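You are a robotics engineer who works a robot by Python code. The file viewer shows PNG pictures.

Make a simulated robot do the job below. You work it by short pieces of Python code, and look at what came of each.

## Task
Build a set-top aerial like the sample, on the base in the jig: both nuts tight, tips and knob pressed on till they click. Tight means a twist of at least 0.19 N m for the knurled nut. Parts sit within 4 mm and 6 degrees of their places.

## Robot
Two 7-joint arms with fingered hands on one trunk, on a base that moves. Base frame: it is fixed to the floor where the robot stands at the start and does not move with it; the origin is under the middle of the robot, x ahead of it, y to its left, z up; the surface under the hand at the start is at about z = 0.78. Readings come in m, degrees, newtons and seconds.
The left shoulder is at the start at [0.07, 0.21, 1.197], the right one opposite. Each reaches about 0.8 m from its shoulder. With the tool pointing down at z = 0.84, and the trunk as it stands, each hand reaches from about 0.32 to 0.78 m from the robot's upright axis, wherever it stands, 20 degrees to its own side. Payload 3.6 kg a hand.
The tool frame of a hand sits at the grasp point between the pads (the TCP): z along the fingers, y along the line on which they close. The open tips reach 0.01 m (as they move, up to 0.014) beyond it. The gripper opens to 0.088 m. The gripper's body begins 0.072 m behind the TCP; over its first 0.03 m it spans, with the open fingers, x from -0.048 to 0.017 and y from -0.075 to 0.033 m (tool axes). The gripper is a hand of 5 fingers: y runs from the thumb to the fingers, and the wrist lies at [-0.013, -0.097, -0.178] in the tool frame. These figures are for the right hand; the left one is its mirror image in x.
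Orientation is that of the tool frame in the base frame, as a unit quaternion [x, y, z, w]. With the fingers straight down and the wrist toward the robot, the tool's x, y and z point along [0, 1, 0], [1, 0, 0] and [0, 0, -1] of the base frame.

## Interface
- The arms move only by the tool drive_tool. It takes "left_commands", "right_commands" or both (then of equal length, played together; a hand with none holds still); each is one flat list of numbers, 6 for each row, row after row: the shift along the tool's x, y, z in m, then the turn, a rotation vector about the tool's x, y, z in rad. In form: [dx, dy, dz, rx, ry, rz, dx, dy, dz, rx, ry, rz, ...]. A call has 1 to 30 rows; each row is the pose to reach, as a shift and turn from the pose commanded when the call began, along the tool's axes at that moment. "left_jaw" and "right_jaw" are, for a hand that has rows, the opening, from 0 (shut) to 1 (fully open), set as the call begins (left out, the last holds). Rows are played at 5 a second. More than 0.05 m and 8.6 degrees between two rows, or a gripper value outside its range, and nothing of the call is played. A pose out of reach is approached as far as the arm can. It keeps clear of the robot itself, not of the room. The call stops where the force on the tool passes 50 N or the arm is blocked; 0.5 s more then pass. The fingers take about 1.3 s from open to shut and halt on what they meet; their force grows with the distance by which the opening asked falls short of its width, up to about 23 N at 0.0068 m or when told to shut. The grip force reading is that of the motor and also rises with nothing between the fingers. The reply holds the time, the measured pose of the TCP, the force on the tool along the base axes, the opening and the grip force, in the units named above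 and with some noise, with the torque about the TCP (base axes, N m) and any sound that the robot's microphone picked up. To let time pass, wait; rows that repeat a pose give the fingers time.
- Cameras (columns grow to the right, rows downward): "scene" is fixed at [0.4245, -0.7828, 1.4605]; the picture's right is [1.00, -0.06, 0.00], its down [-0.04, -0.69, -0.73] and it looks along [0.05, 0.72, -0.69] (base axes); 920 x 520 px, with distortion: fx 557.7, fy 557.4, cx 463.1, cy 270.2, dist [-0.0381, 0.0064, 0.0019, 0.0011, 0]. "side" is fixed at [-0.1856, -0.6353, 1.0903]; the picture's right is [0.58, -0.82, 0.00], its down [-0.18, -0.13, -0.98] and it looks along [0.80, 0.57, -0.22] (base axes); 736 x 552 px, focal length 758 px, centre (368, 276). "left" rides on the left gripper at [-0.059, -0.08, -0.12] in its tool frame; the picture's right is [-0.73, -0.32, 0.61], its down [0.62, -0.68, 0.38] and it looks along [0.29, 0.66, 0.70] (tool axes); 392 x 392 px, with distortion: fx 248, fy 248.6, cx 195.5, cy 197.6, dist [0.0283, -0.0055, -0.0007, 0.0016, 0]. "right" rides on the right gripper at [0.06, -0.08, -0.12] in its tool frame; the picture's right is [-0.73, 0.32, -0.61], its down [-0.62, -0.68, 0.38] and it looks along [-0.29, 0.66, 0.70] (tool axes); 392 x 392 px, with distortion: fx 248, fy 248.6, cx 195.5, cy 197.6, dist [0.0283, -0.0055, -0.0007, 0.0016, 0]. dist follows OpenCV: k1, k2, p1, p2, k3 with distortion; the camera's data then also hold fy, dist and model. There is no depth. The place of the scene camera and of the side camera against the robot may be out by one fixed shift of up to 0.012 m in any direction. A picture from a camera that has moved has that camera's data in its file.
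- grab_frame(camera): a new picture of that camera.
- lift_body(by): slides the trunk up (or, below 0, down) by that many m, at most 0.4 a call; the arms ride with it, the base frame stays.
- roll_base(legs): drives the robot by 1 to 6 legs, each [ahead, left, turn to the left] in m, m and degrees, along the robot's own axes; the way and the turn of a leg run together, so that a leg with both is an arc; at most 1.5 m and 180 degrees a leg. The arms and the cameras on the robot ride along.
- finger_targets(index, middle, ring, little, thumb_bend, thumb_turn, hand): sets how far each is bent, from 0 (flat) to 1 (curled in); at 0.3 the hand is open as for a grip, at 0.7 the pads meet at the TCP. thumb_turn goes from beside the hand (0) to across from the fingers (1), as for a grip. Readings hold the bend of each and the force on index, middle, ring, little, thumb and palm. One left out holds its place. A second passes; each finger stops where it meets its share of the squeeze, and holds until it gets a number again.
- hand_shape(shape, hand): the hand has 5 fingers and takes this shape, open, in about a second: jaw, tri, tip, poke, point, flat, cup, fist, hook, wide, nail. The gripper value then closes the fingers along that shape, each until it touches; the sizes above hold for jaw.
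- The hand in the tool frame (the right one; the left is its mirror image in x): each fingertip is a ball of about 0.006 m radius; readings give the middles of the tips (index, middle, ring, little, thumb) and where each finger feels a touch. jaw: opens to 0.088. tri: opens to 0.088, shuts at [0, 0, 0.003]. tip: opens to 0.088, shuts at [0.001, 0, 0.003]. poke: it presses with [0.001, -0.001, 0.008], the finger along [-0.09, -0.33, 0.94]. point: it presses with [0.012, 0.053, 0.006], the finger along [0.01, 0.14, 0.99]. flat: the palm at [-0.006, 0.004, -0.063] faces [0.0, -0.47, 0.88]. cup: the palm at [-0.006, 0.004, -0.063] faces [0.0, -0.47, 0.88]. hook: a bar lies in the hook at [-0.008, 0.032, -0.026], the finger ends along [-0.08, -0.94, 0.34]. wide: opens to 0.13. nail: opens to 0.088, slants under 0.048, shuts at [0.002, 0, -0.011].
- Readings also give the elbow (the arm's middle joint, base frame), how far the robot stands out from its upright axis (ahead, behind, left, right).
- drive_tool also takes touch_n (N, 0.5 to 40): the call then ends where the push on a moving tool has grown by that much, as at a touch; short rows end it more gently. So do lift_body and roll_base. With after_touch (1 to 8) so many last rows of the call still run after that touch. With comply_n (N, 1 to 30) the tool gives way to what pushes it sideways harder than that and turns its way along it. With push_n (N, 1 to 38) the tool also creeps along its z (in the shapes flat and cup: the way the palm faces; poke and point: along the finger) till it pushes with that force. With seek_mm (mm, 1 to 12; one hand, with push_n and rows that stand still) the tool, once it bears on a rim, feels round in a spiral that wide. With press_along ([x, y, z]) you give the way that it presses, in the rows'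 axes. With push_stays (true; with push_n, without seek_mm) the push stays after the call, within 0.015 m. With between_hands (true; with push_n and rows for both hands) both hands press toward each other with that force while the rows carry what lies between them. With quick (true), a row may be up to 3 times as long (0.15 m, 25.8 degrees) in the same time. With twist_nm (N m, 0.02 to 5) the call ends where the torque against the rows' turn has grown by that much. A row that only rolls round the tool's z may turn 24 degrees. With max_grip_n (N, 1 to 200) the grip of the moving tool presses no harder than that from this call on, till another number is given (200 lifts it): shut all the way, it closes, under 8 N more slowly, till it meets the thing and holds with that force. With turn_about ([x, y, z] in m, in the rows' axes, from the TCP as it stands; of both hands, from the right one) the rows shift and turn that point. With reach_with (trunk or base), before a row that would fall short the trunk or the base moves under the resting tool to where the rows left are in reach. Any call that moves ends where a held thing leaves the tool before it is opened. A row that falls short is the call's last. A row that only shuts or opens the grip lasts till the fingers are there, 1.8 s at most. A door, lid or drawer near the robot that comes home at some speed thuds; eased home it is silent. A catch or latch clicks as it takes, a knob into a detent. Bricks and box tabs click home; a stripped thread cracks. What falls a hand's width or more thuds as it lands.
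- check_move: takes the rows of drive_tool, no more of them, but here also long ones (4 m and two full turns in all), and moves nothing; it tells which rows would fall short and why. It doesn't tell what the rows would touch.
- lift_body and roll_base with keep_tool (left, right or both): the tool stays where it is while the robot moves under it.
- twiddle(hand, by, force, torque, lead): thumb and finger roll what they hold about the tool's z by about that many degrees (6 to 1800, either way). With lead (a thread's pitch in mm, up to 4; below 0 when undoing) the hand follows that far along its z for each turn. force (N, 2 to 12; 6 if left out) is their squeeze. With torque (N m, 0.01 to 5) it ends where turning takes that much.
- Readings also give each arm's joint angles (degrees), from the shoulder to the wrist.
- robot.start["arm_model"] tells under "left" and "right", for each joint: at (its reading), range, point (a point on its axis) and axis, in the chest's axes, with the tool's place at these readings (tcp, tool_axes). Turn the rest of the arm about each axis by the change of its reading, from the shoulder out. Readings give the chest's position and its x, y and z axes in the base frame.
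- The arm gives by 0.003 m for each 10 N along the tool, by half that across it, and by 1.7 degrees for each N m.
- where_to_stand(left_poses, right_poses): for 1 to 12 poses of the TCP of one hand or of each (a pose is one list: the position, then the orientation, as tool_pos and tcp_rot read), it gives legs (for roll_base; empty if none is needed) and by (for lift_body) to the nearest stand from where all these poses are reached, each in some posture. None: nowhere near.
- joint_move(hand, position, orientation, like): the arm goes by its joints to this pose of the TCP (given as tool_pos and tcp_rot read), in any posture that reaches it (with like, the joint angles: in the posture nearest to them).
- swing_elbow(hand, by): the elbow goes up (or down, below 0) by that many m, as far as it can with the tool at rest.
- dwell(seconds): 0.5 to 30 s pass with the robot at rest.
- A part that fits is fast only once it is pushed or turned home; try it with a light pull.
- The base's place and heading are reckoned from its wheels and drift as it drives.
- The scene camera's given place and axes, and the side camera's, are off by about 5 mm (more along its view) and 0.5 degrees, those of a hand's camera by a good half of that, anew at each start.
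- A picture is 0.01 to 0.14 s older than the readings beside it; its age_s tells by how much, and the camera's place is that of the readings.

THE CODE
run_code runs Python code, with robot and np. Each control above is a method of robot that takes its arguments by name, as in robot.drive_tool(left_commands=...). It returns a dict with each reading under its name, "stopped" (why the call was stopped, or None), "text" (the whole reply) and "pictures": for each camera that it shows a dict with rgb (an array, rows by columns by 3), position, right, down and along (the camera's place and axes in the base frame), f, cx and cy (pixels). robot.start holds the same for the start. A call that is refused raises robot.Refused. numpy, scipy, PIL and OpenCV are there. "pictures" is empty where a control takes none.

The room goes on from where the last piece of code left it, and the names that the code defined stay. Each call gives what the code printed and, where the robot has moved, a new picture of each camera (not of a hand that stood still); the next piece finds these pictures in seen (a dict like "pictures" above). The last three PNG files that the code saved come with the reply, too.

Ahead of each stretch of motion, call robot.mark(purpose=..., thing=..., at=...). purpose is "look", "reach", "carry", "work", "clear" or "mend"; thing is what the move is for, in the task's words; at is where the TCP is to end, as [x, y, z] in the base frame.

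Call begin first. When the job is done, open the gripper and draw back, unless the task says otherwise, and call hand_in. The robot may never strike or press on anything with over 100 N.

Request:
begin()

```text
The code runs in /workdir/runs/start0.
time_s: 0.0
left_tool_pos: [0.5636, 0.0733, 1.0173]
left_tcp_rot: [0.707, 0.707, 0.0, -0.001]
left_wrist_force: [0.3, -0.2, 0.4]
left_wrist_torque: [-0.05, -0.01, -0.01]
left_opening: 0.0876
left_finger_force: 0.0
left_shape: jaw
left_bend: [0.3, 0.3, 0.3, 0.3, 0.3, 0.97]
left_finger forces: [0.0, 0.0, 0.0, 0.1, 0.1, 0.0]
left_fingertips: [[-0.0049, 0.0488, 0.0022], [0.0084, 0.0503, 0.0029], [0.0229, 0.0497, 0.0001], [0.0371, 0.0474, -0.0162], [0.0004, -0.0504, 0.0007]]
left_joint angles: [86.8, 33.0, -86.2, 104.4, 52.6, -81.0, 73.3]
left_elbow: [0.3411, 0.3549, 1.1874]
right_tool_pos: [0.4493, -0.3363, 1.1082]
right_tcp_rot: [0.707, 0.707, -0.001, 0.0]
right_wrist_force: [-0.3, -0.3, 0.5]
right_wrist_torque: [-0.02, 0.01, -0.01]
right_opening: 0.0876
right_finger_force: 0.0
right_shape: jaw
right_bend: [0.3, 0.3, 0.3, 0.3, 0.3, 0.97]
right_finger forces: [0.0, 0.0, 0.1, 0.1, 0.0, 0.0]
right_fingertips: [[0.0054, 0.0486, 0.0014], [-0.0087, 0.0506, 0.0037], [-0.0232, 0.0494, -0.0003], [-0.0351, 0.048, -0.0163], [0.0006, -0.0493, 0.0008]]
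right_joint angles: [60.0, 83.2, -39.4, 125.7, -104.8, 80.6, -139.5]
right_elbow: [0.1304, -0.5111, 1.1912]
trunk travel left (down, up): [-0.733, 0.207]
robot x, y, heading: [-0.0004, 0.0036, -0.3]
stands out: [0.628, 0.267, 0.413, 0.583]
chest position: [0.0033, -0.0007, 1.1979]
chest axes: [[1.0, 0.0, -0.0026], [0.0, 1.0, 0.0009], [0.0026, -0.0009, 1.0]]
at 0 s; pictures: scene, right, left, side
```

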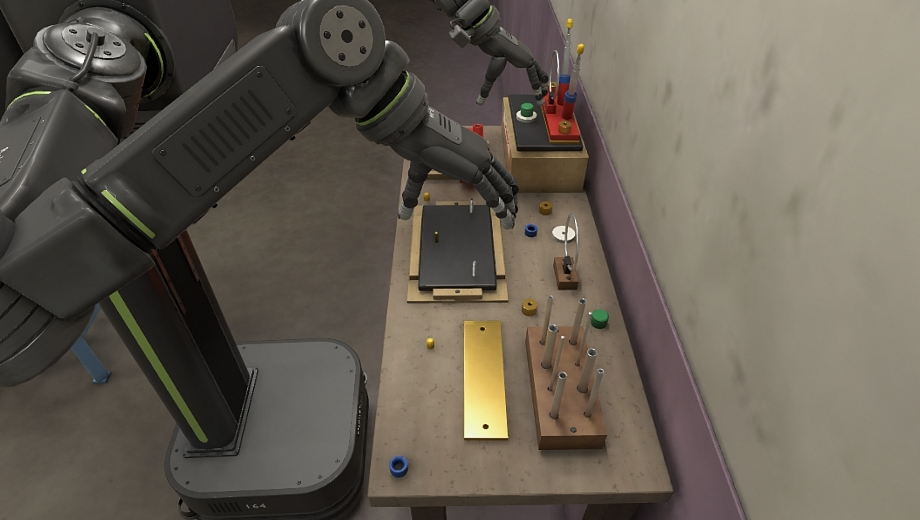

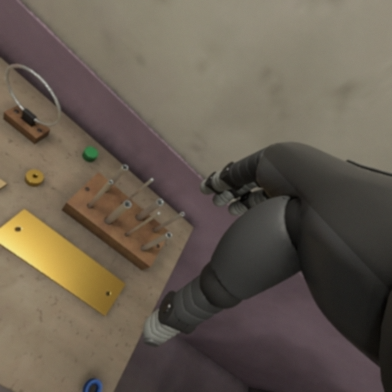

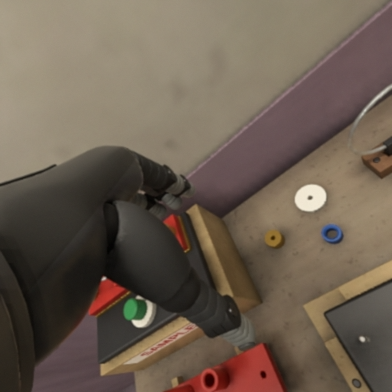

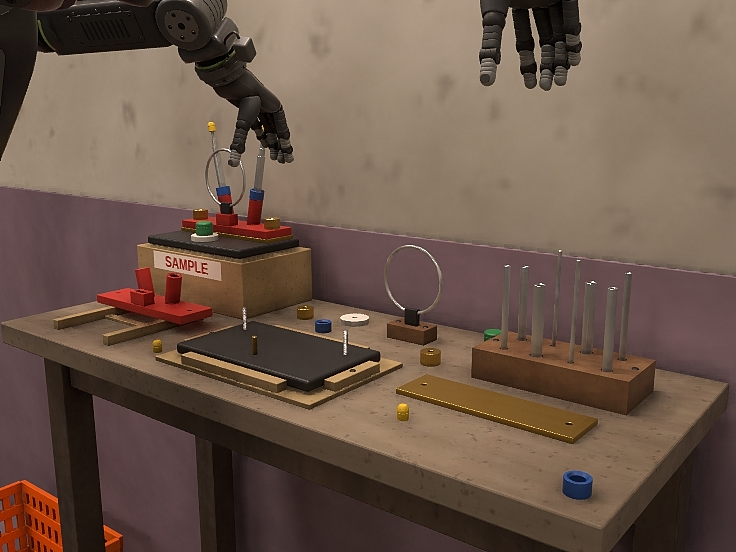

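```python
import numpy as np, cv2, json
from PIL import Image
print(robot.start.keys())
P=robot.start['pictures']
for k,v in P.items():
    print(k,{a:(b if a!='rgb' else b.shape) for a,b in v.items()})
print(robot.start['arm_model'])
def crop(pic,x0,y0,x1,y1,s,name):
    im=pic['rgb'] if isinstance(pic,dict) else pic
    c=cv2.resize(np.ascontiguousarray(im[y0:y1,x0:x1]),None,fx=s,fy=s,interpolation=cv2.INTER_CUBIC)
    Image.fromarray(c).save(name)
crop(P['side'],130,100,330,320,5,'a.png')
crop(P['scene'],480,0,620,200,5,'b.png')
crop(P['side'],30,230,440,420,3,'c.png')
```

```text
dict_keys(['stopped', 'text', 'time_s', 'left_tool_pos', 'left_tcp_rot', 'left_wrist_force', 'left_wrist_torque', 'left_opening', 'left_finger_force', 'left_shape', 'left_bend', 'left_finger forces', 'left_fingertips', 'left_joint angles', 'left_elbow', 'right_tool_pos', 'right_tcp_rot', 'right_wrist_force', 'right_wrist_torque', 'right_opening', 'right_finger_force', 'right_shape', 'right_bend', 'right_finger forces', 'right_fingertips', 'right_joint angles', 'right_elbow', 'trunk travel left (down, up)', 'robot x, y, heading', 'stands out', 'chest position', 'chest axes', 'pictures', 'arm_model'])
scene {'position': array([ 0.4245, -0.7828,  1.4605]), 'right': array([ 0.9981, -0.0622,  0.    ]), 'down': array([-0.0428, -0.6861, -0.7262]), 'along': array([ 0.0452,  0.7248, -0.6874]), 'f': 557.7, 'cx': 463.1, 'cy': 270.2, 'fy': 557.4, 'dist': array([-0.0381,  0.0064,  0.0019,  0.0011,  0.    ]), 'model': 'radial', 'age_s': 0.034, 'rgb': (520, 920, 3)}
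right {'position': array([ 0.3702, -0.2776,  1.229 ]), 'right': array([ 0.3237, -0.7266,  0.6061]), 'down': array([-0.6814, -0.6234, -0.3835]), 'along': array([ 0.6565, -0.2889, -0.6968]), 'f': 248.0, 'cx': 195.5, 'cy': 197.6, 'fy': 248.6, 'dist': array([ 0.0283, -0.0055, -0.0007,  0.0016,  0.    ]), 'model': 'radial', 'age_s': 0.019, 'rgb': (392, 392, 3)}
left {'position': array([0.4826, 0.0134, 1.1378]), 'right': array([-0.3222, -0.7255, -0.6082]), 'down': array([-0.6811,  0.6238, -0.3833]), 'along': array([ 0.6574,  0.2908, -0.6952]), 'f': 248.0, 'cx': 195.5, 'cy': 197.6, 'fy': 248.6, 'dist': array([ 0.0283, -0.0055, -0.0007,  0.0016,  0.    ]), 'model': 'radial', 'age_s': 0.02, 'rgb': (392, 392, 3)}
side {'position': array([-0.1856, -0.6353,  1.0903]), 'right': array([ 0.5789, -0.8154,  0.    ]), 'down': array([-0.1767, -0.1254, -0.9762]), 'along': array([ 0.796 ,  0.5651, -0.2167]), 'f': 758.3, 'cx': 368.0, 'cy': 276.0, 'age_s': 0.018, 'rgb': (552, 736, 3)}
{'left': {'at': [86.83, 33.0, -86.21, 104.39, 52.61, -81.0, 73.28], 'range': [[-66.0, 170.0], [-23.0, 147.0], [-147.0, 147.0], [2.0, 144.0], [-164.0, 164.0], [-81.0, 81.0], [-172.0, 172.0]], 'point': [[0.0669, 0.1435, 0.0002], [0.0669, 0.2114, 0.0001], [0.144, 0.2615, -0.004], [0.3397, 0.3541, -0.0125], [0.3972, 0.2753, -0.009], [0.4607, 0.088, 0.0006], [0.494, 0.0879, -0.0432]], 'axis': [[0.0, -1.0, 0.0009], [0.0526, 0.0009, 0.9986], [-0.8375, -0.5446, 0.0447], [-0.0165, -0.0564, -0.9983], [-0.3209, 0.9459, -0.0482], [-0.7625, -0.2882, -0.5793], [-0.6052, 0.0007, 0.7961]], 'slides': [False, False, False, False, False, False, False], 'tcp': [0.5584, 0.0752, -0.1768], 'tool_axes': [[0.0, 1.0, -0.0009], [1.0, 0.0, 0.0042], [0.0042, -0.0009, -1.0]]}, 'right': {'at': [59.99, 83.15, -39.37, 125.71, -104.81, 80.64, -139.51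], 'range': [[-66.0, 170.0], [-23.0, 147.0], [-147.0, 147.0], [2.0, 144.0], [-164.0, 164.0], [-81.0, 81.0], [-172.0, 172.0]], 'point': [[0.0669, -0.1412, 0.0005], [0.0669, -0.2092, 0.0005], [0.0764, -0.3005, -0.0049], [0.1257, -0.5115, -0.007], [0.2088, -0.474, 0.0278], [0.3466, -0.347, 0.092], [0.3799, -0.347, 0.0482]], 'axis': [[0.0, -1.0, 0.0009], [-0.4979, -0.0008, -0.8673], [0.1034, -0.9929, -0.0584], [-0.3499, -0.0913, 0.9323], [0.6957, 0.6412, 0.3239], [-0.5171, 0.76, -0.3938], [0.6051, -0.0007, -0.7961]], 'slides': [False, False, False, False, False, False, False], 'tcp': [0.4442, -0.3346, -0.0854], 'tool_axes': [[-0.0003, 1.0, -0.0011], [1.0, 0.0003, 0.0042], [0.0042, -0.0011, -1.0]]}}
at 0 s; pictures: a.png, b.png, c.png
```

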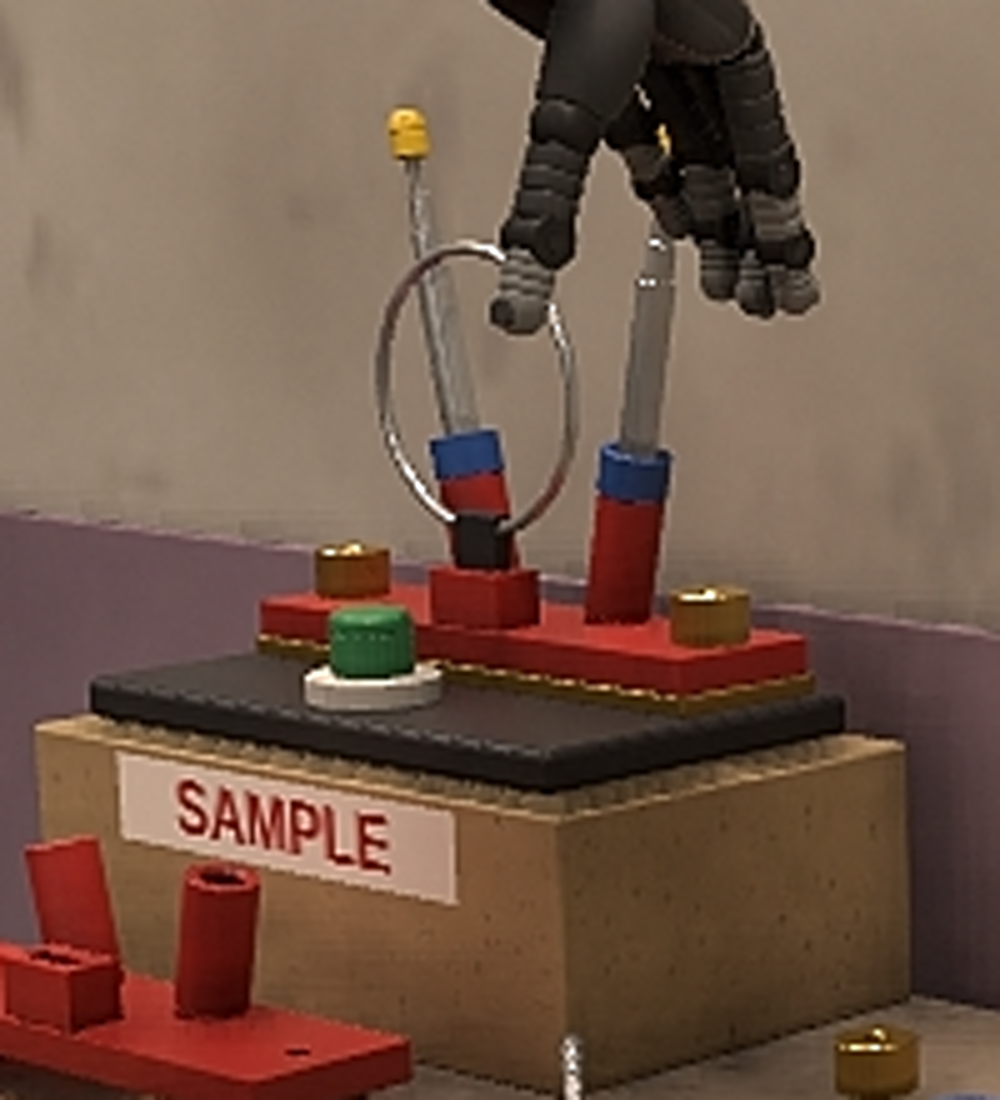

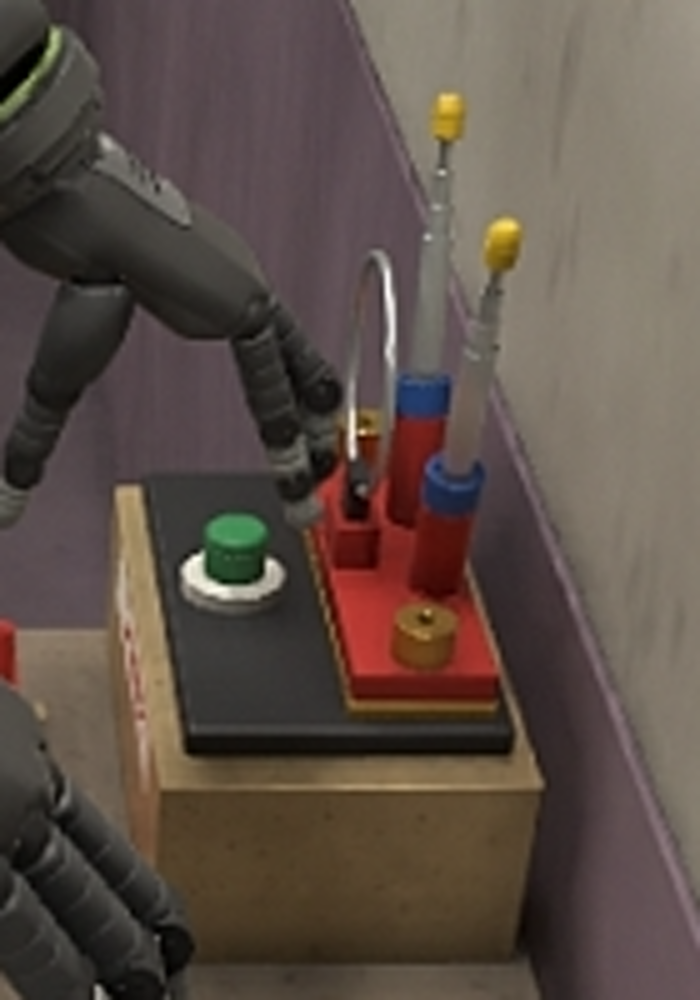

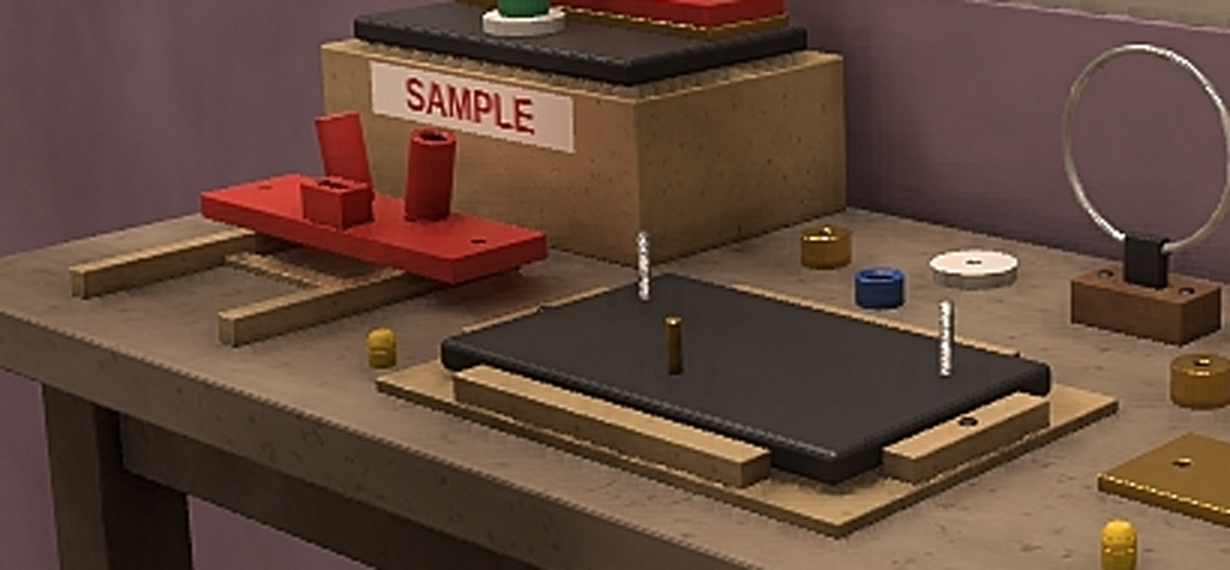

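```python
crop(P['side'],460,235,680,425,5,'a.png')
crop(P['scene'],510,280,630,460,6,'b.png')
crop(P['right'],0,50,200,330,4,'c.png')
```

```text
at 0 s; pictures: a.png, b.png, c.png
```

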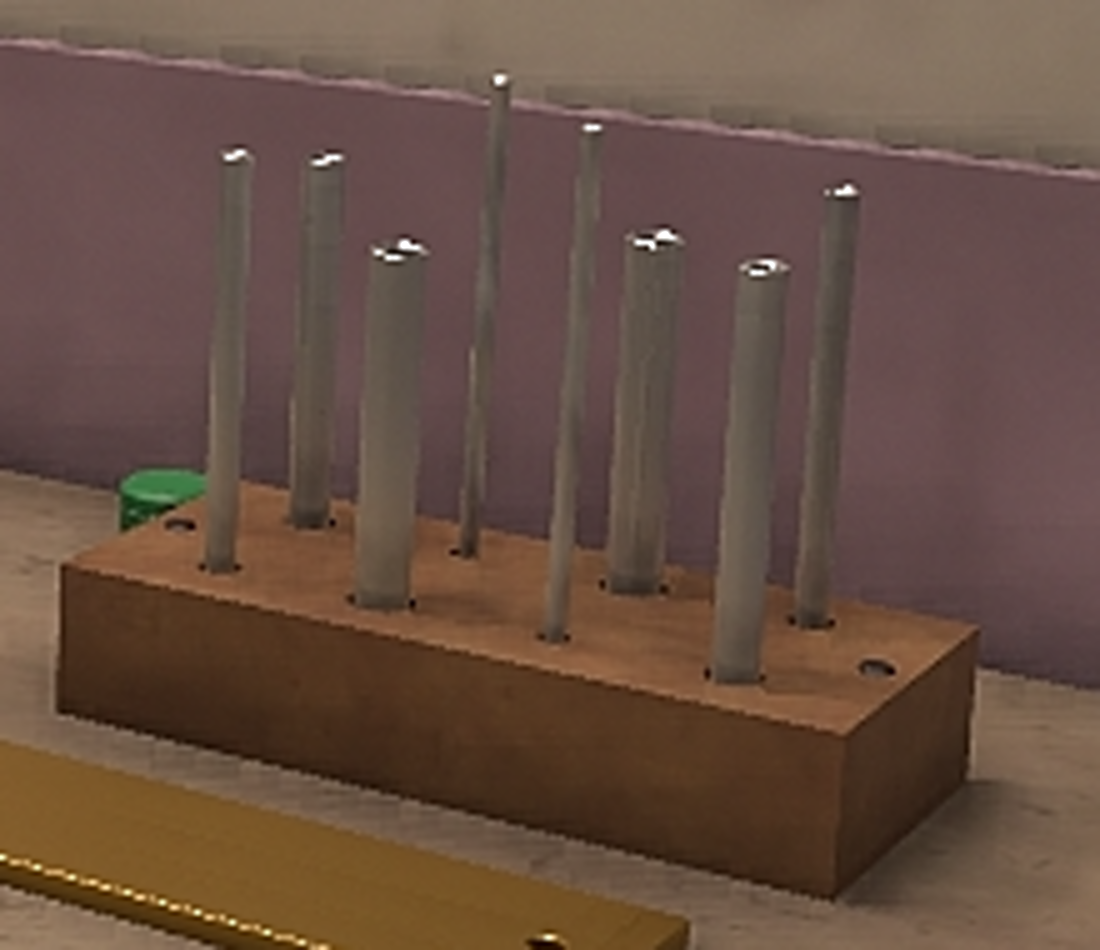

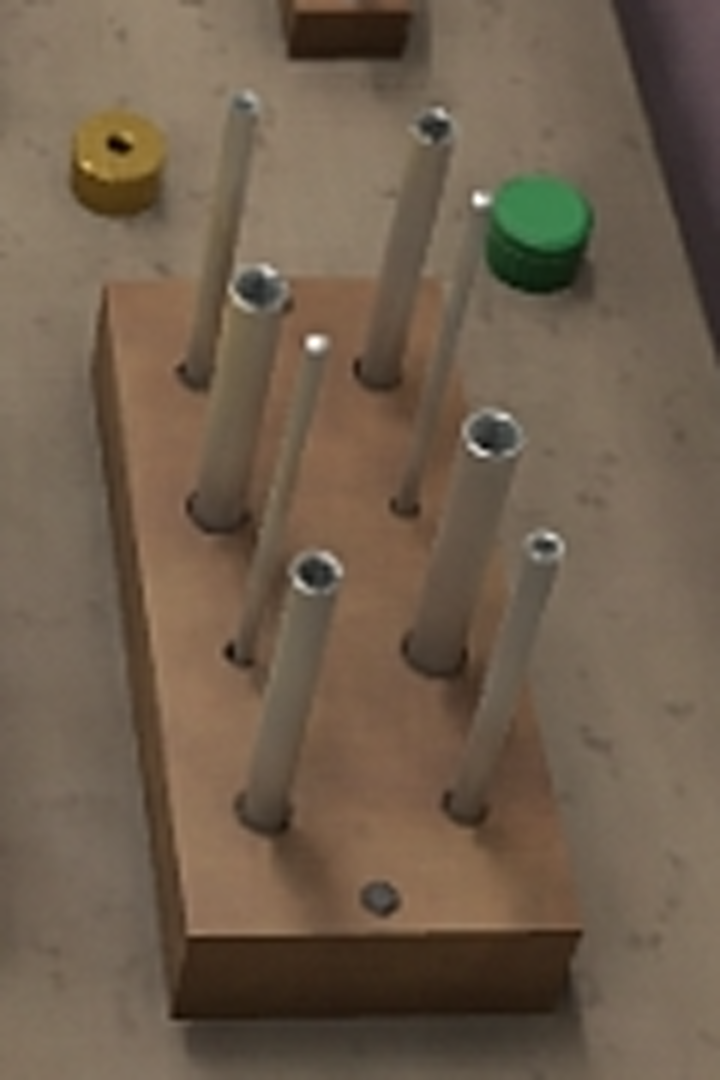

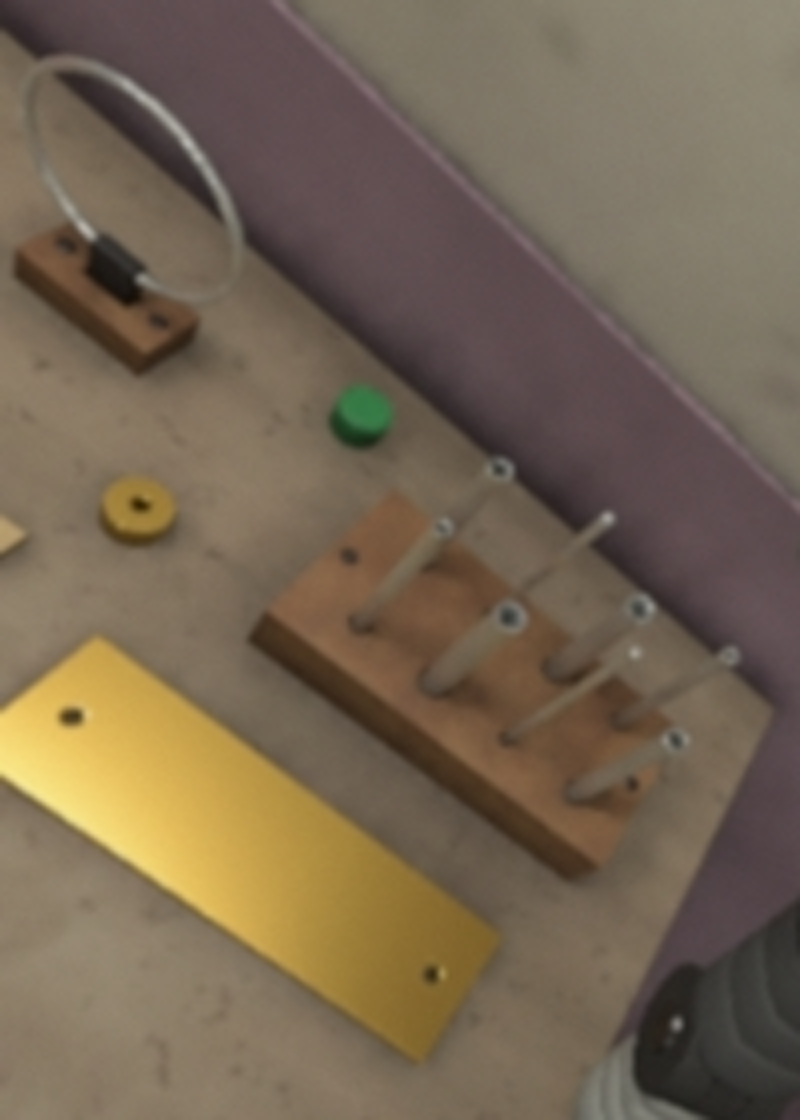

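```python
crop(P['scene'],395,110,620,330,5,'a.png')
crop(P['left'],80,170,392,392,4,'b.png')
crop(P['side'],280,235,460,435,5,'c.png')
```

```text
at 0 s; pictures: a.png, b.png, c.png
```

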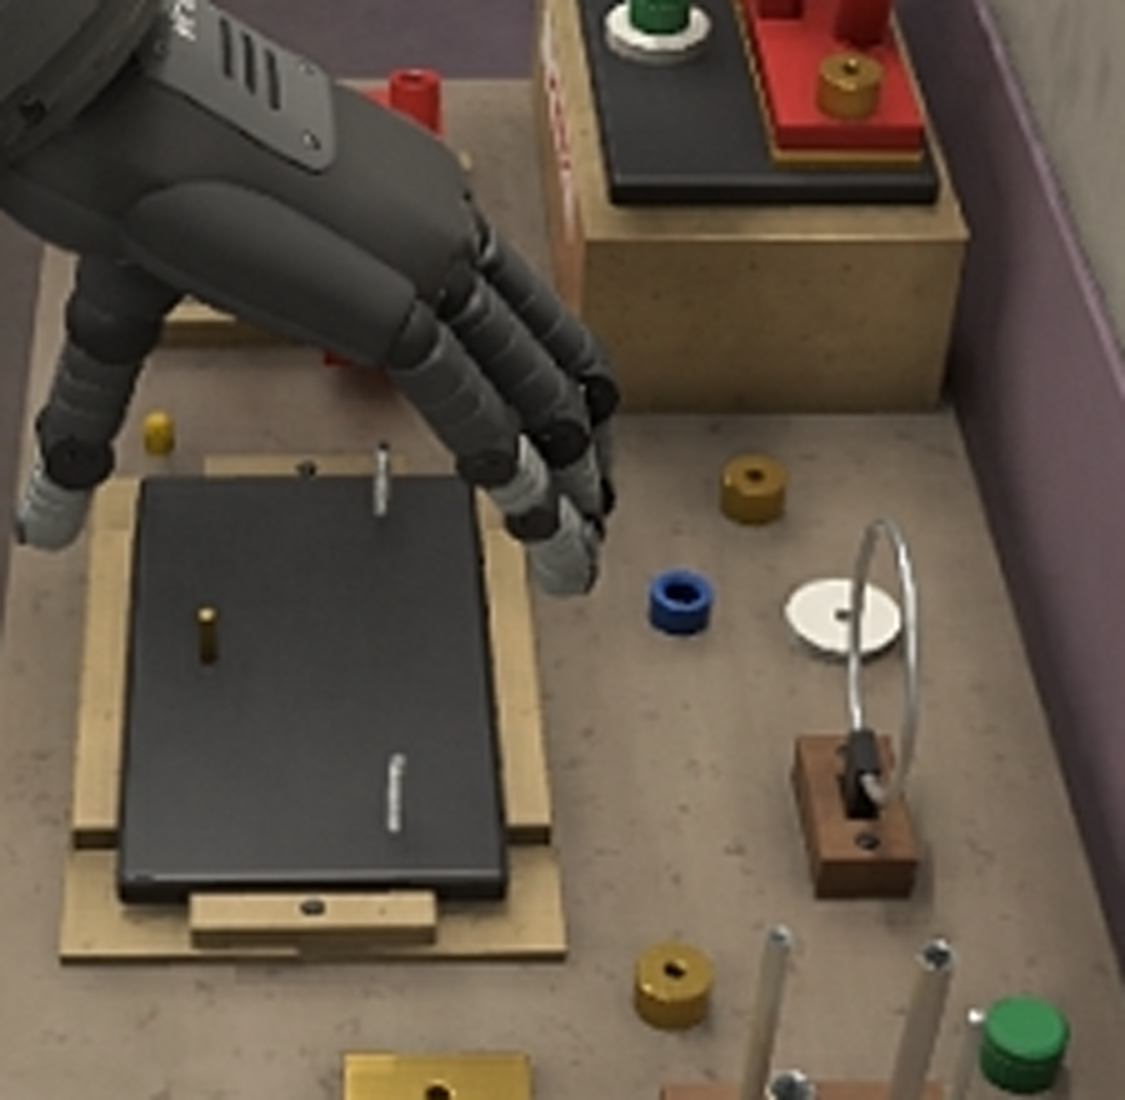

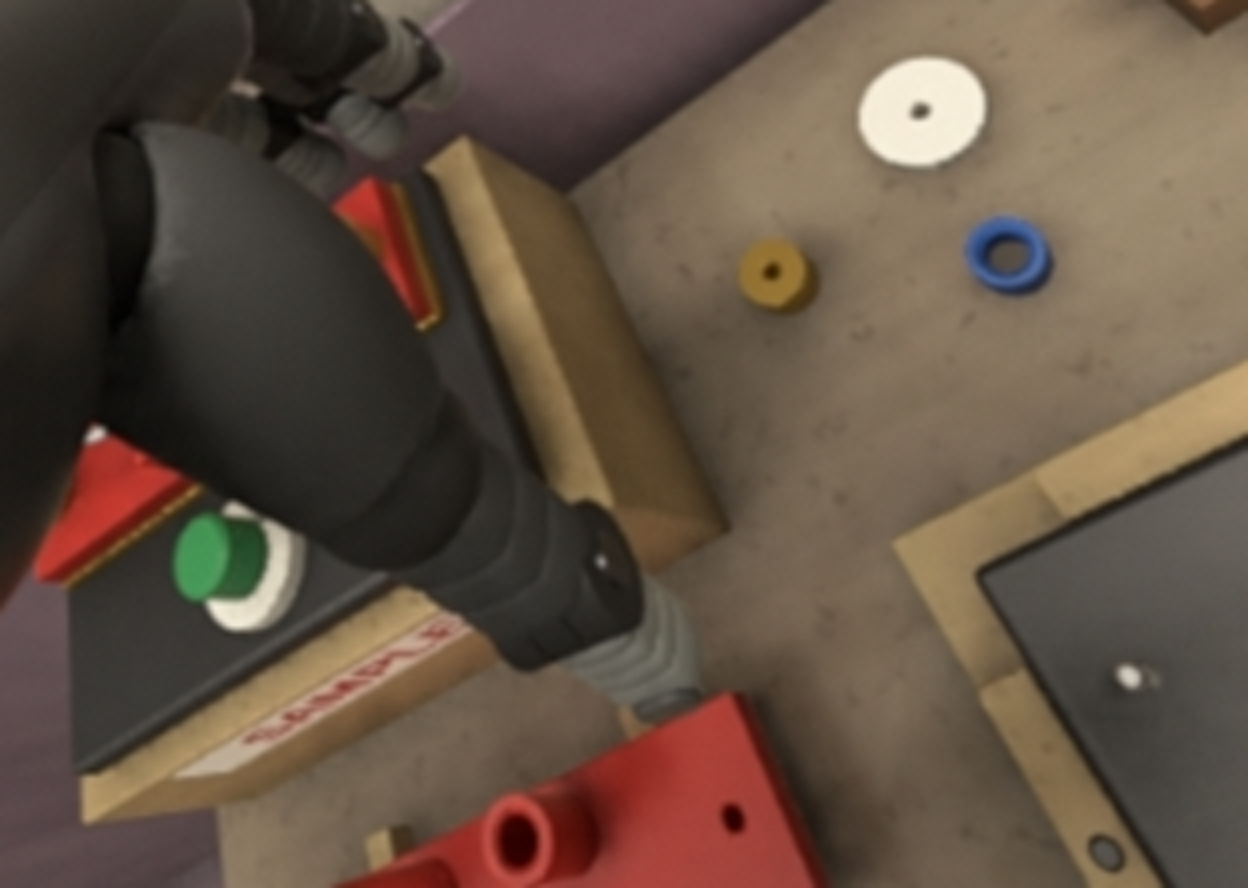

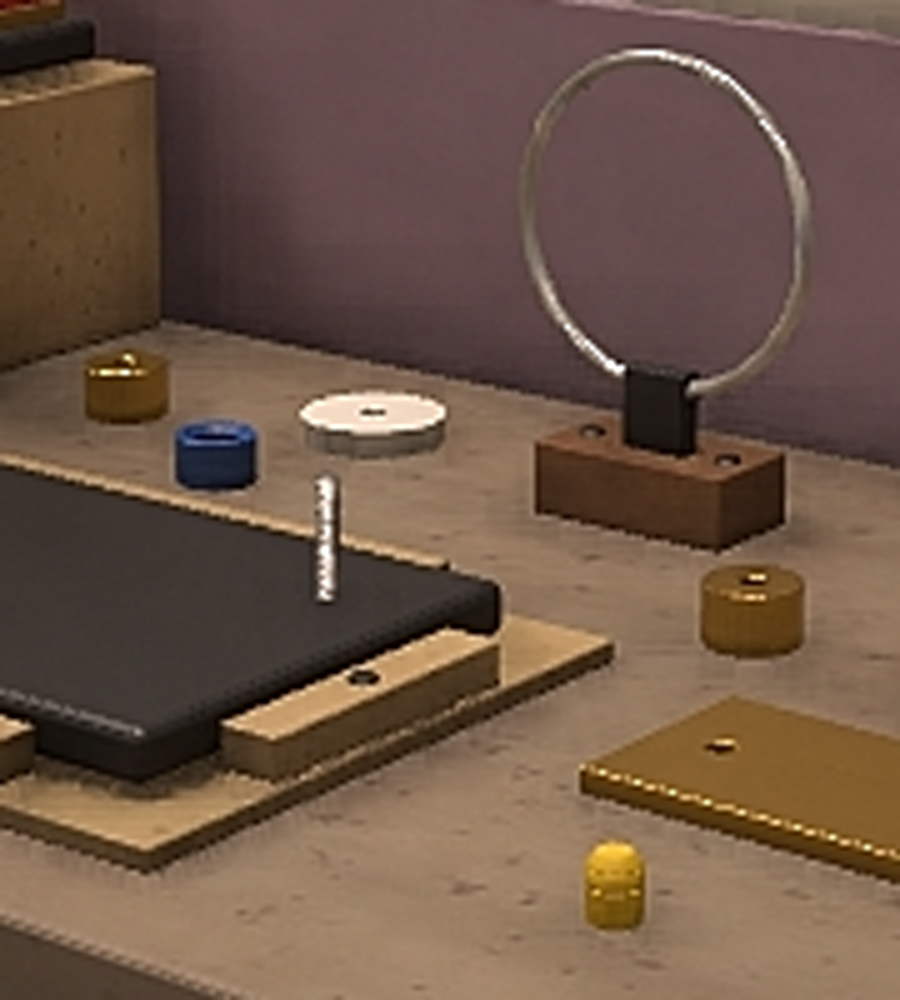

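```python
import time
from scipy.spatial.transform import Rotation as Rot
from scipy.optimize import least_squares
r=robot.grab_frame(camera='side'); print(r.keys()); print(r['text'][:300])
def grab(cam,n=6):
    ims=[];pos=[];ax=[]
    for i in range(n):
        p=robot.grab_frame(camera=cam)['pictures'][cam]
        ims.append(p['rgb'].astype(np.float32)); pos.append(p['position']); ax.append([p['right'],p['down'],p['along']])
    q=dict(p); q['rgbf']=np.mean(ims,0); q['rgb']=np.clip(q['rgbf']+.5,0,255).astype(np.uint8)
    q['position']=np.mean(pos,0); A=np.mean(ax,0); U,_,Vt=np.linalg.svd(A); A=U@Vt
    q['right'],q['down'],q['along']=A; q['cam']=cam
    q['posstd']=np.std(pos,0); q['imstd']=np.std(ims,0).mean()
    return q
S0={c:grab(c,8) for c in ['scene','side','left','right']}
for c in S0: print(c,S0[c]['position'],S0[c]['posstd'],S0[c]['imstd'])
print(robot.grab_frame(camera='side').get('time_s'))
def zoom(pic,x0,y0,x1,y1,s,name=None,pts=None,step=10,gain=1.0):
    im=pic['rgb'] if isinstance(pic,dict) else pic
    x0=max(int(x0),0);y0=max(int(y0),0);x1=min(int(x1),im.shape[1]);y1=min(int(y1),im.shape[0])
    c=cv2.resize(np.ascontiguousarray(im[y0:y1,x0:x1]),None,fx=s,fy=s,interpolation=cv2.INTER_CUBIC)
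    if gain!=1.0: c=np.clip(255*(c/255.)**(1/gain),0,255).astype(np.uint8)
    if step:
        for x in range((x0//step+1)*step,x1,step):
            X=int((x-x0+.5)*s); cv2.line(c,(X,0),(X,8),(0,255,255),1); cv2.putText(c,str(x),(X-12,20),0,0.38,(0,255,255),1)
        for y in range((y0//step+1)*step,y1,step):
            Y=int((y-y0+.5)*s); cv2.line(c,(0,Y),(8,Y),(0,255,255),1); cv2.putText(c,str(y),(10,Y+4),0,0.38,(0,255,255),1)
    if pts is not None:
        for p in np.atleast_2d(pts):
            X=(p[0]-x0+.5)*s-.5;Y=(p[1]-y0+.5)*s-.5
            if abs(X)<1e4 and abs(Y)<1e4: cv2.circle(c,(int(X*16),int(Y*16)),24,(255,0,255),-1,cv2.LINE_AA,4)
    if name: Image.fromarray(c).save(name)
    return c
zoom(S0['side'],170,110,300,250,8,'a.png',gain=1.3)
zoom(S0['scene'],510,10,600,150,8,'b.png',gain=1.3)
```

```text
dict_keys(['stopped', 'text', 'taken', 'pictures'])
taken
scene [ 0.4245 -0.7828  1.4605] [5.55111512e-17 0.00000000e+00 0.00000000e+00] 0.6903988
side [-0.1856 -0.6353  1.0903] [0. 0. 0.] 0.68849903
left [0.4826 0.0134 1.1378] [5.55111512e-17 1.73472348e-18 2.22044605e-16] 4.37082
right [ 0.3702 -0.2776  1.229 ] [5.55111512e-17 0.00000000e+00 0.00000000e+00] 3.9131634
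None
at 0 s; pictures: a.png, b.png
```

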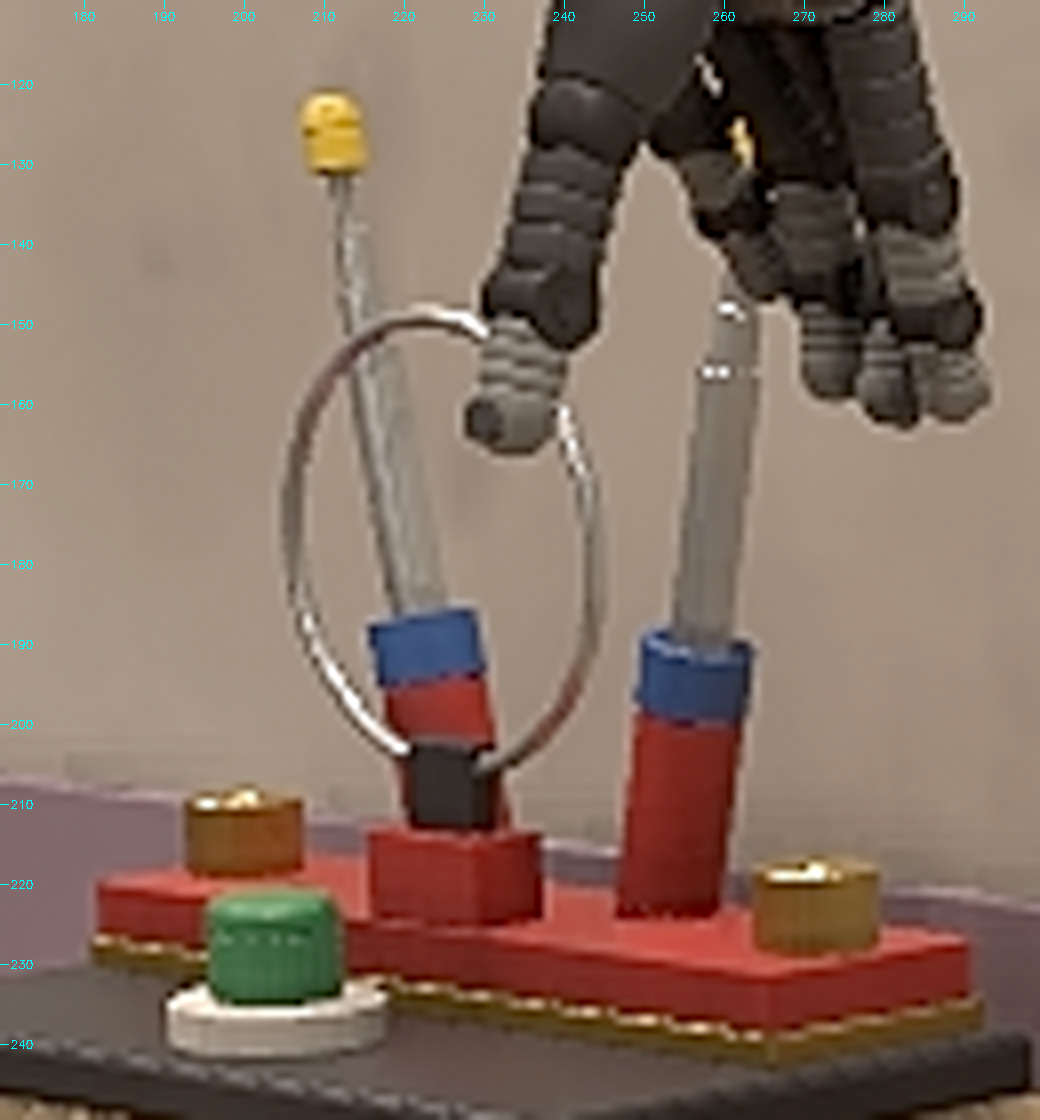

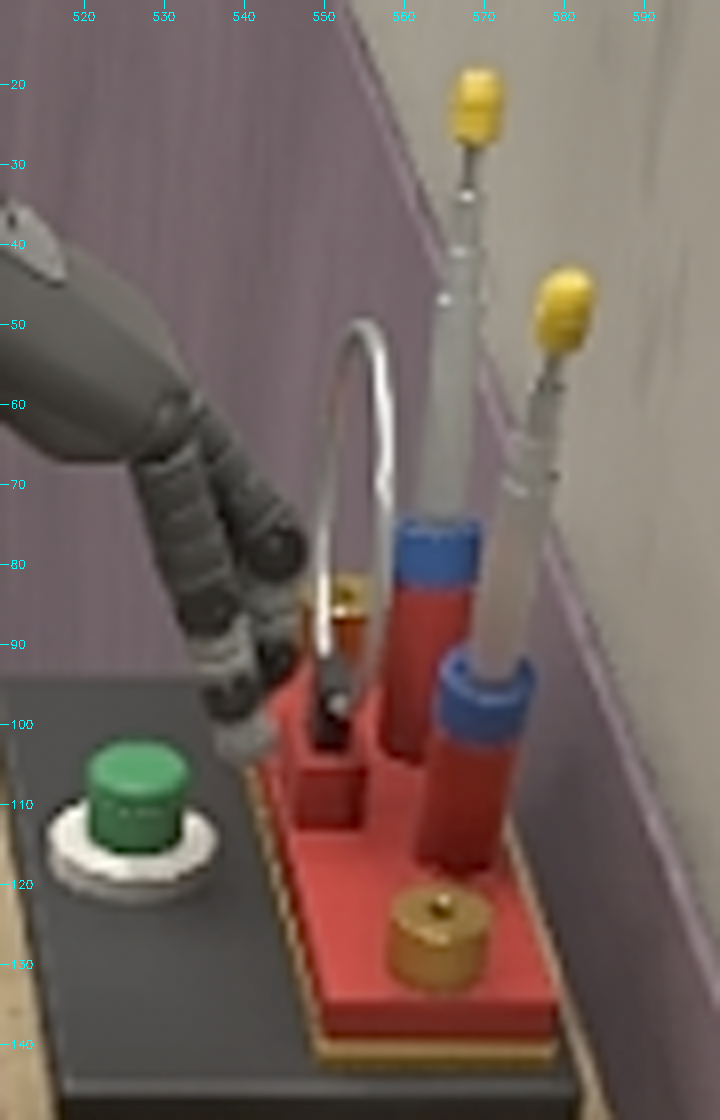

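```python
zoom(S0['scene'],400,185,520,310,8,'a.png',gain=1.3)
zoom(S0['side'],145,295,285,415,8,'b.png',gain=1.3)
zoom(S0['side'],275,295,415,425,8,'c.png',gain=1.3)
```

```text
at 0 s; pictures: a.png, b.png, c.png
```

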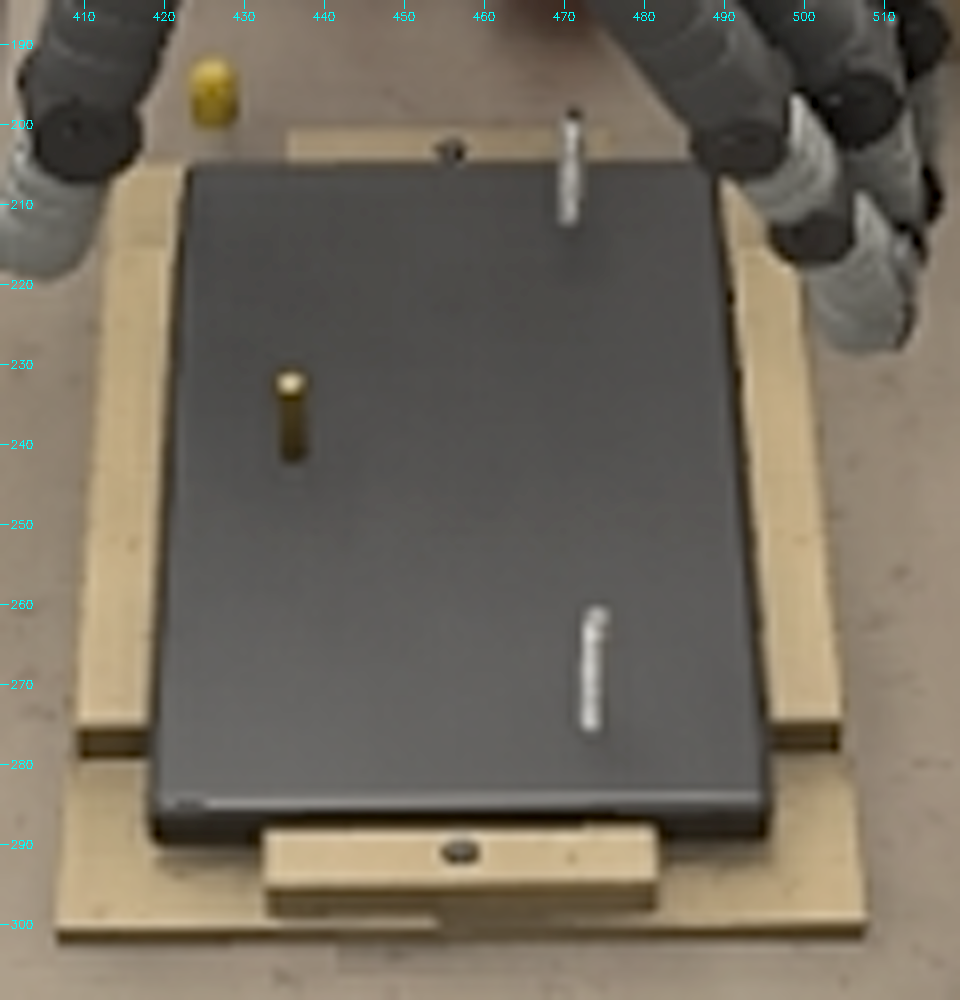

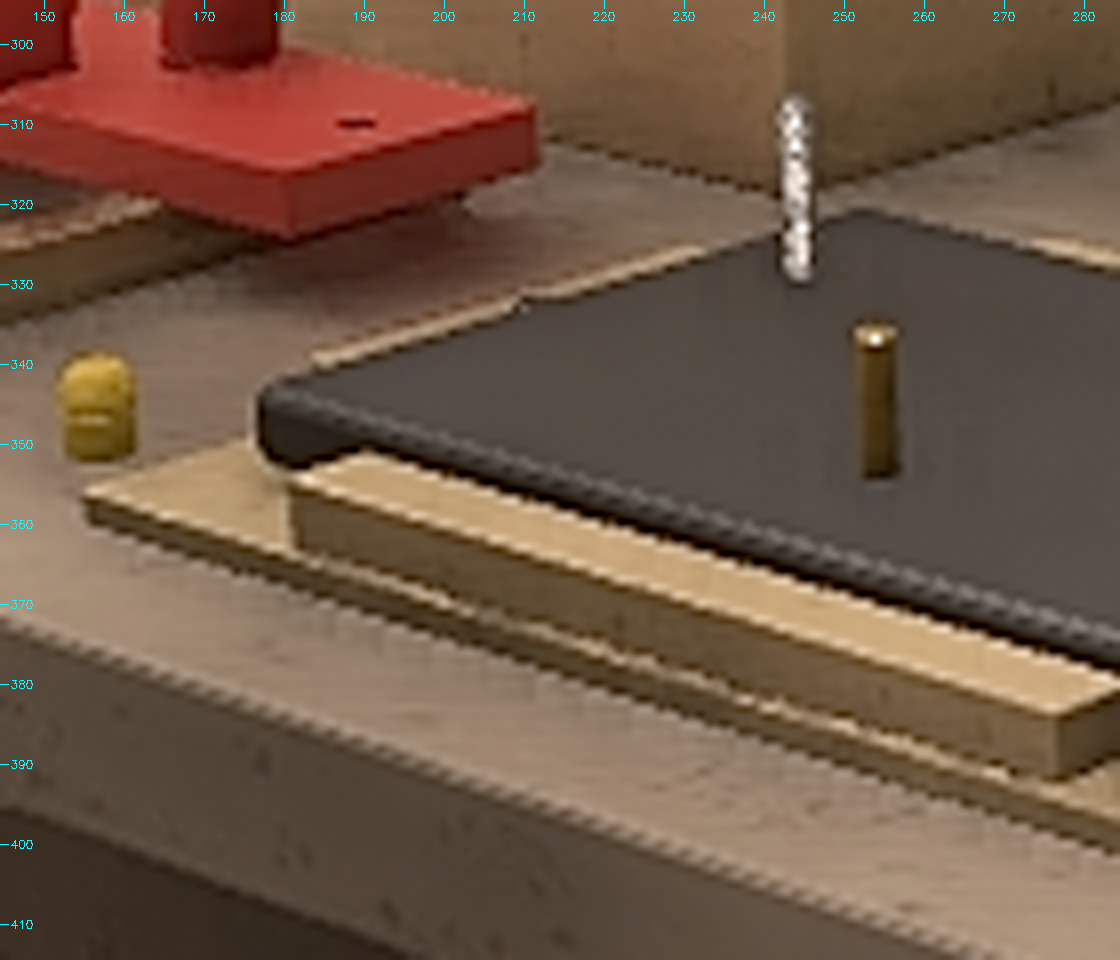

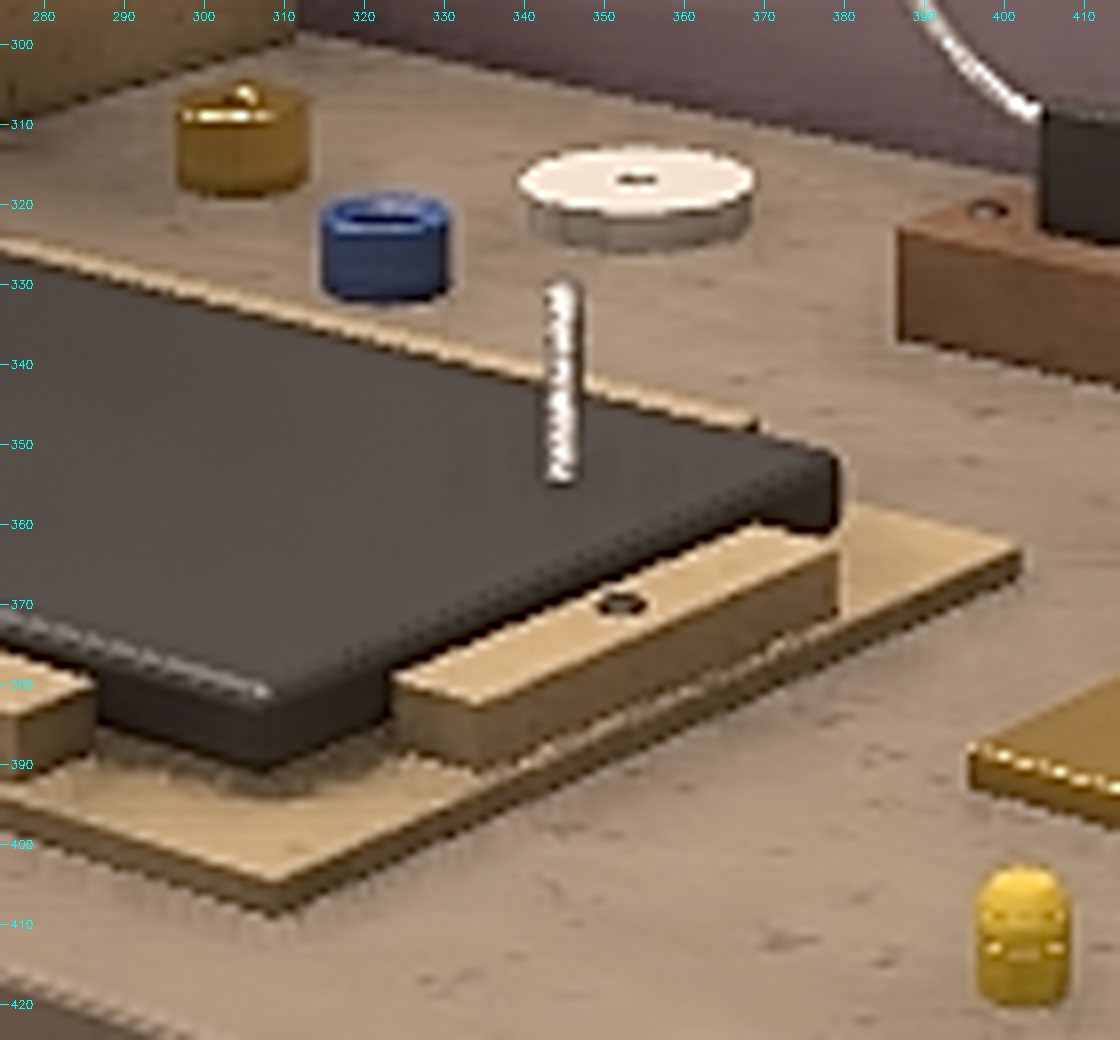

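```python
zoom(S0['scene'],500,285,620,455,7,'a.png',gain=1.3)
zoom(S0['scene'],380,310,520,485,6,'b.png',gain=1.3)
zoom(S0['side'],385,335,665,510,4,'c.png',gain=1.3)
```

```text
at 0 s; pictures: a.png, b.png, c.png
```

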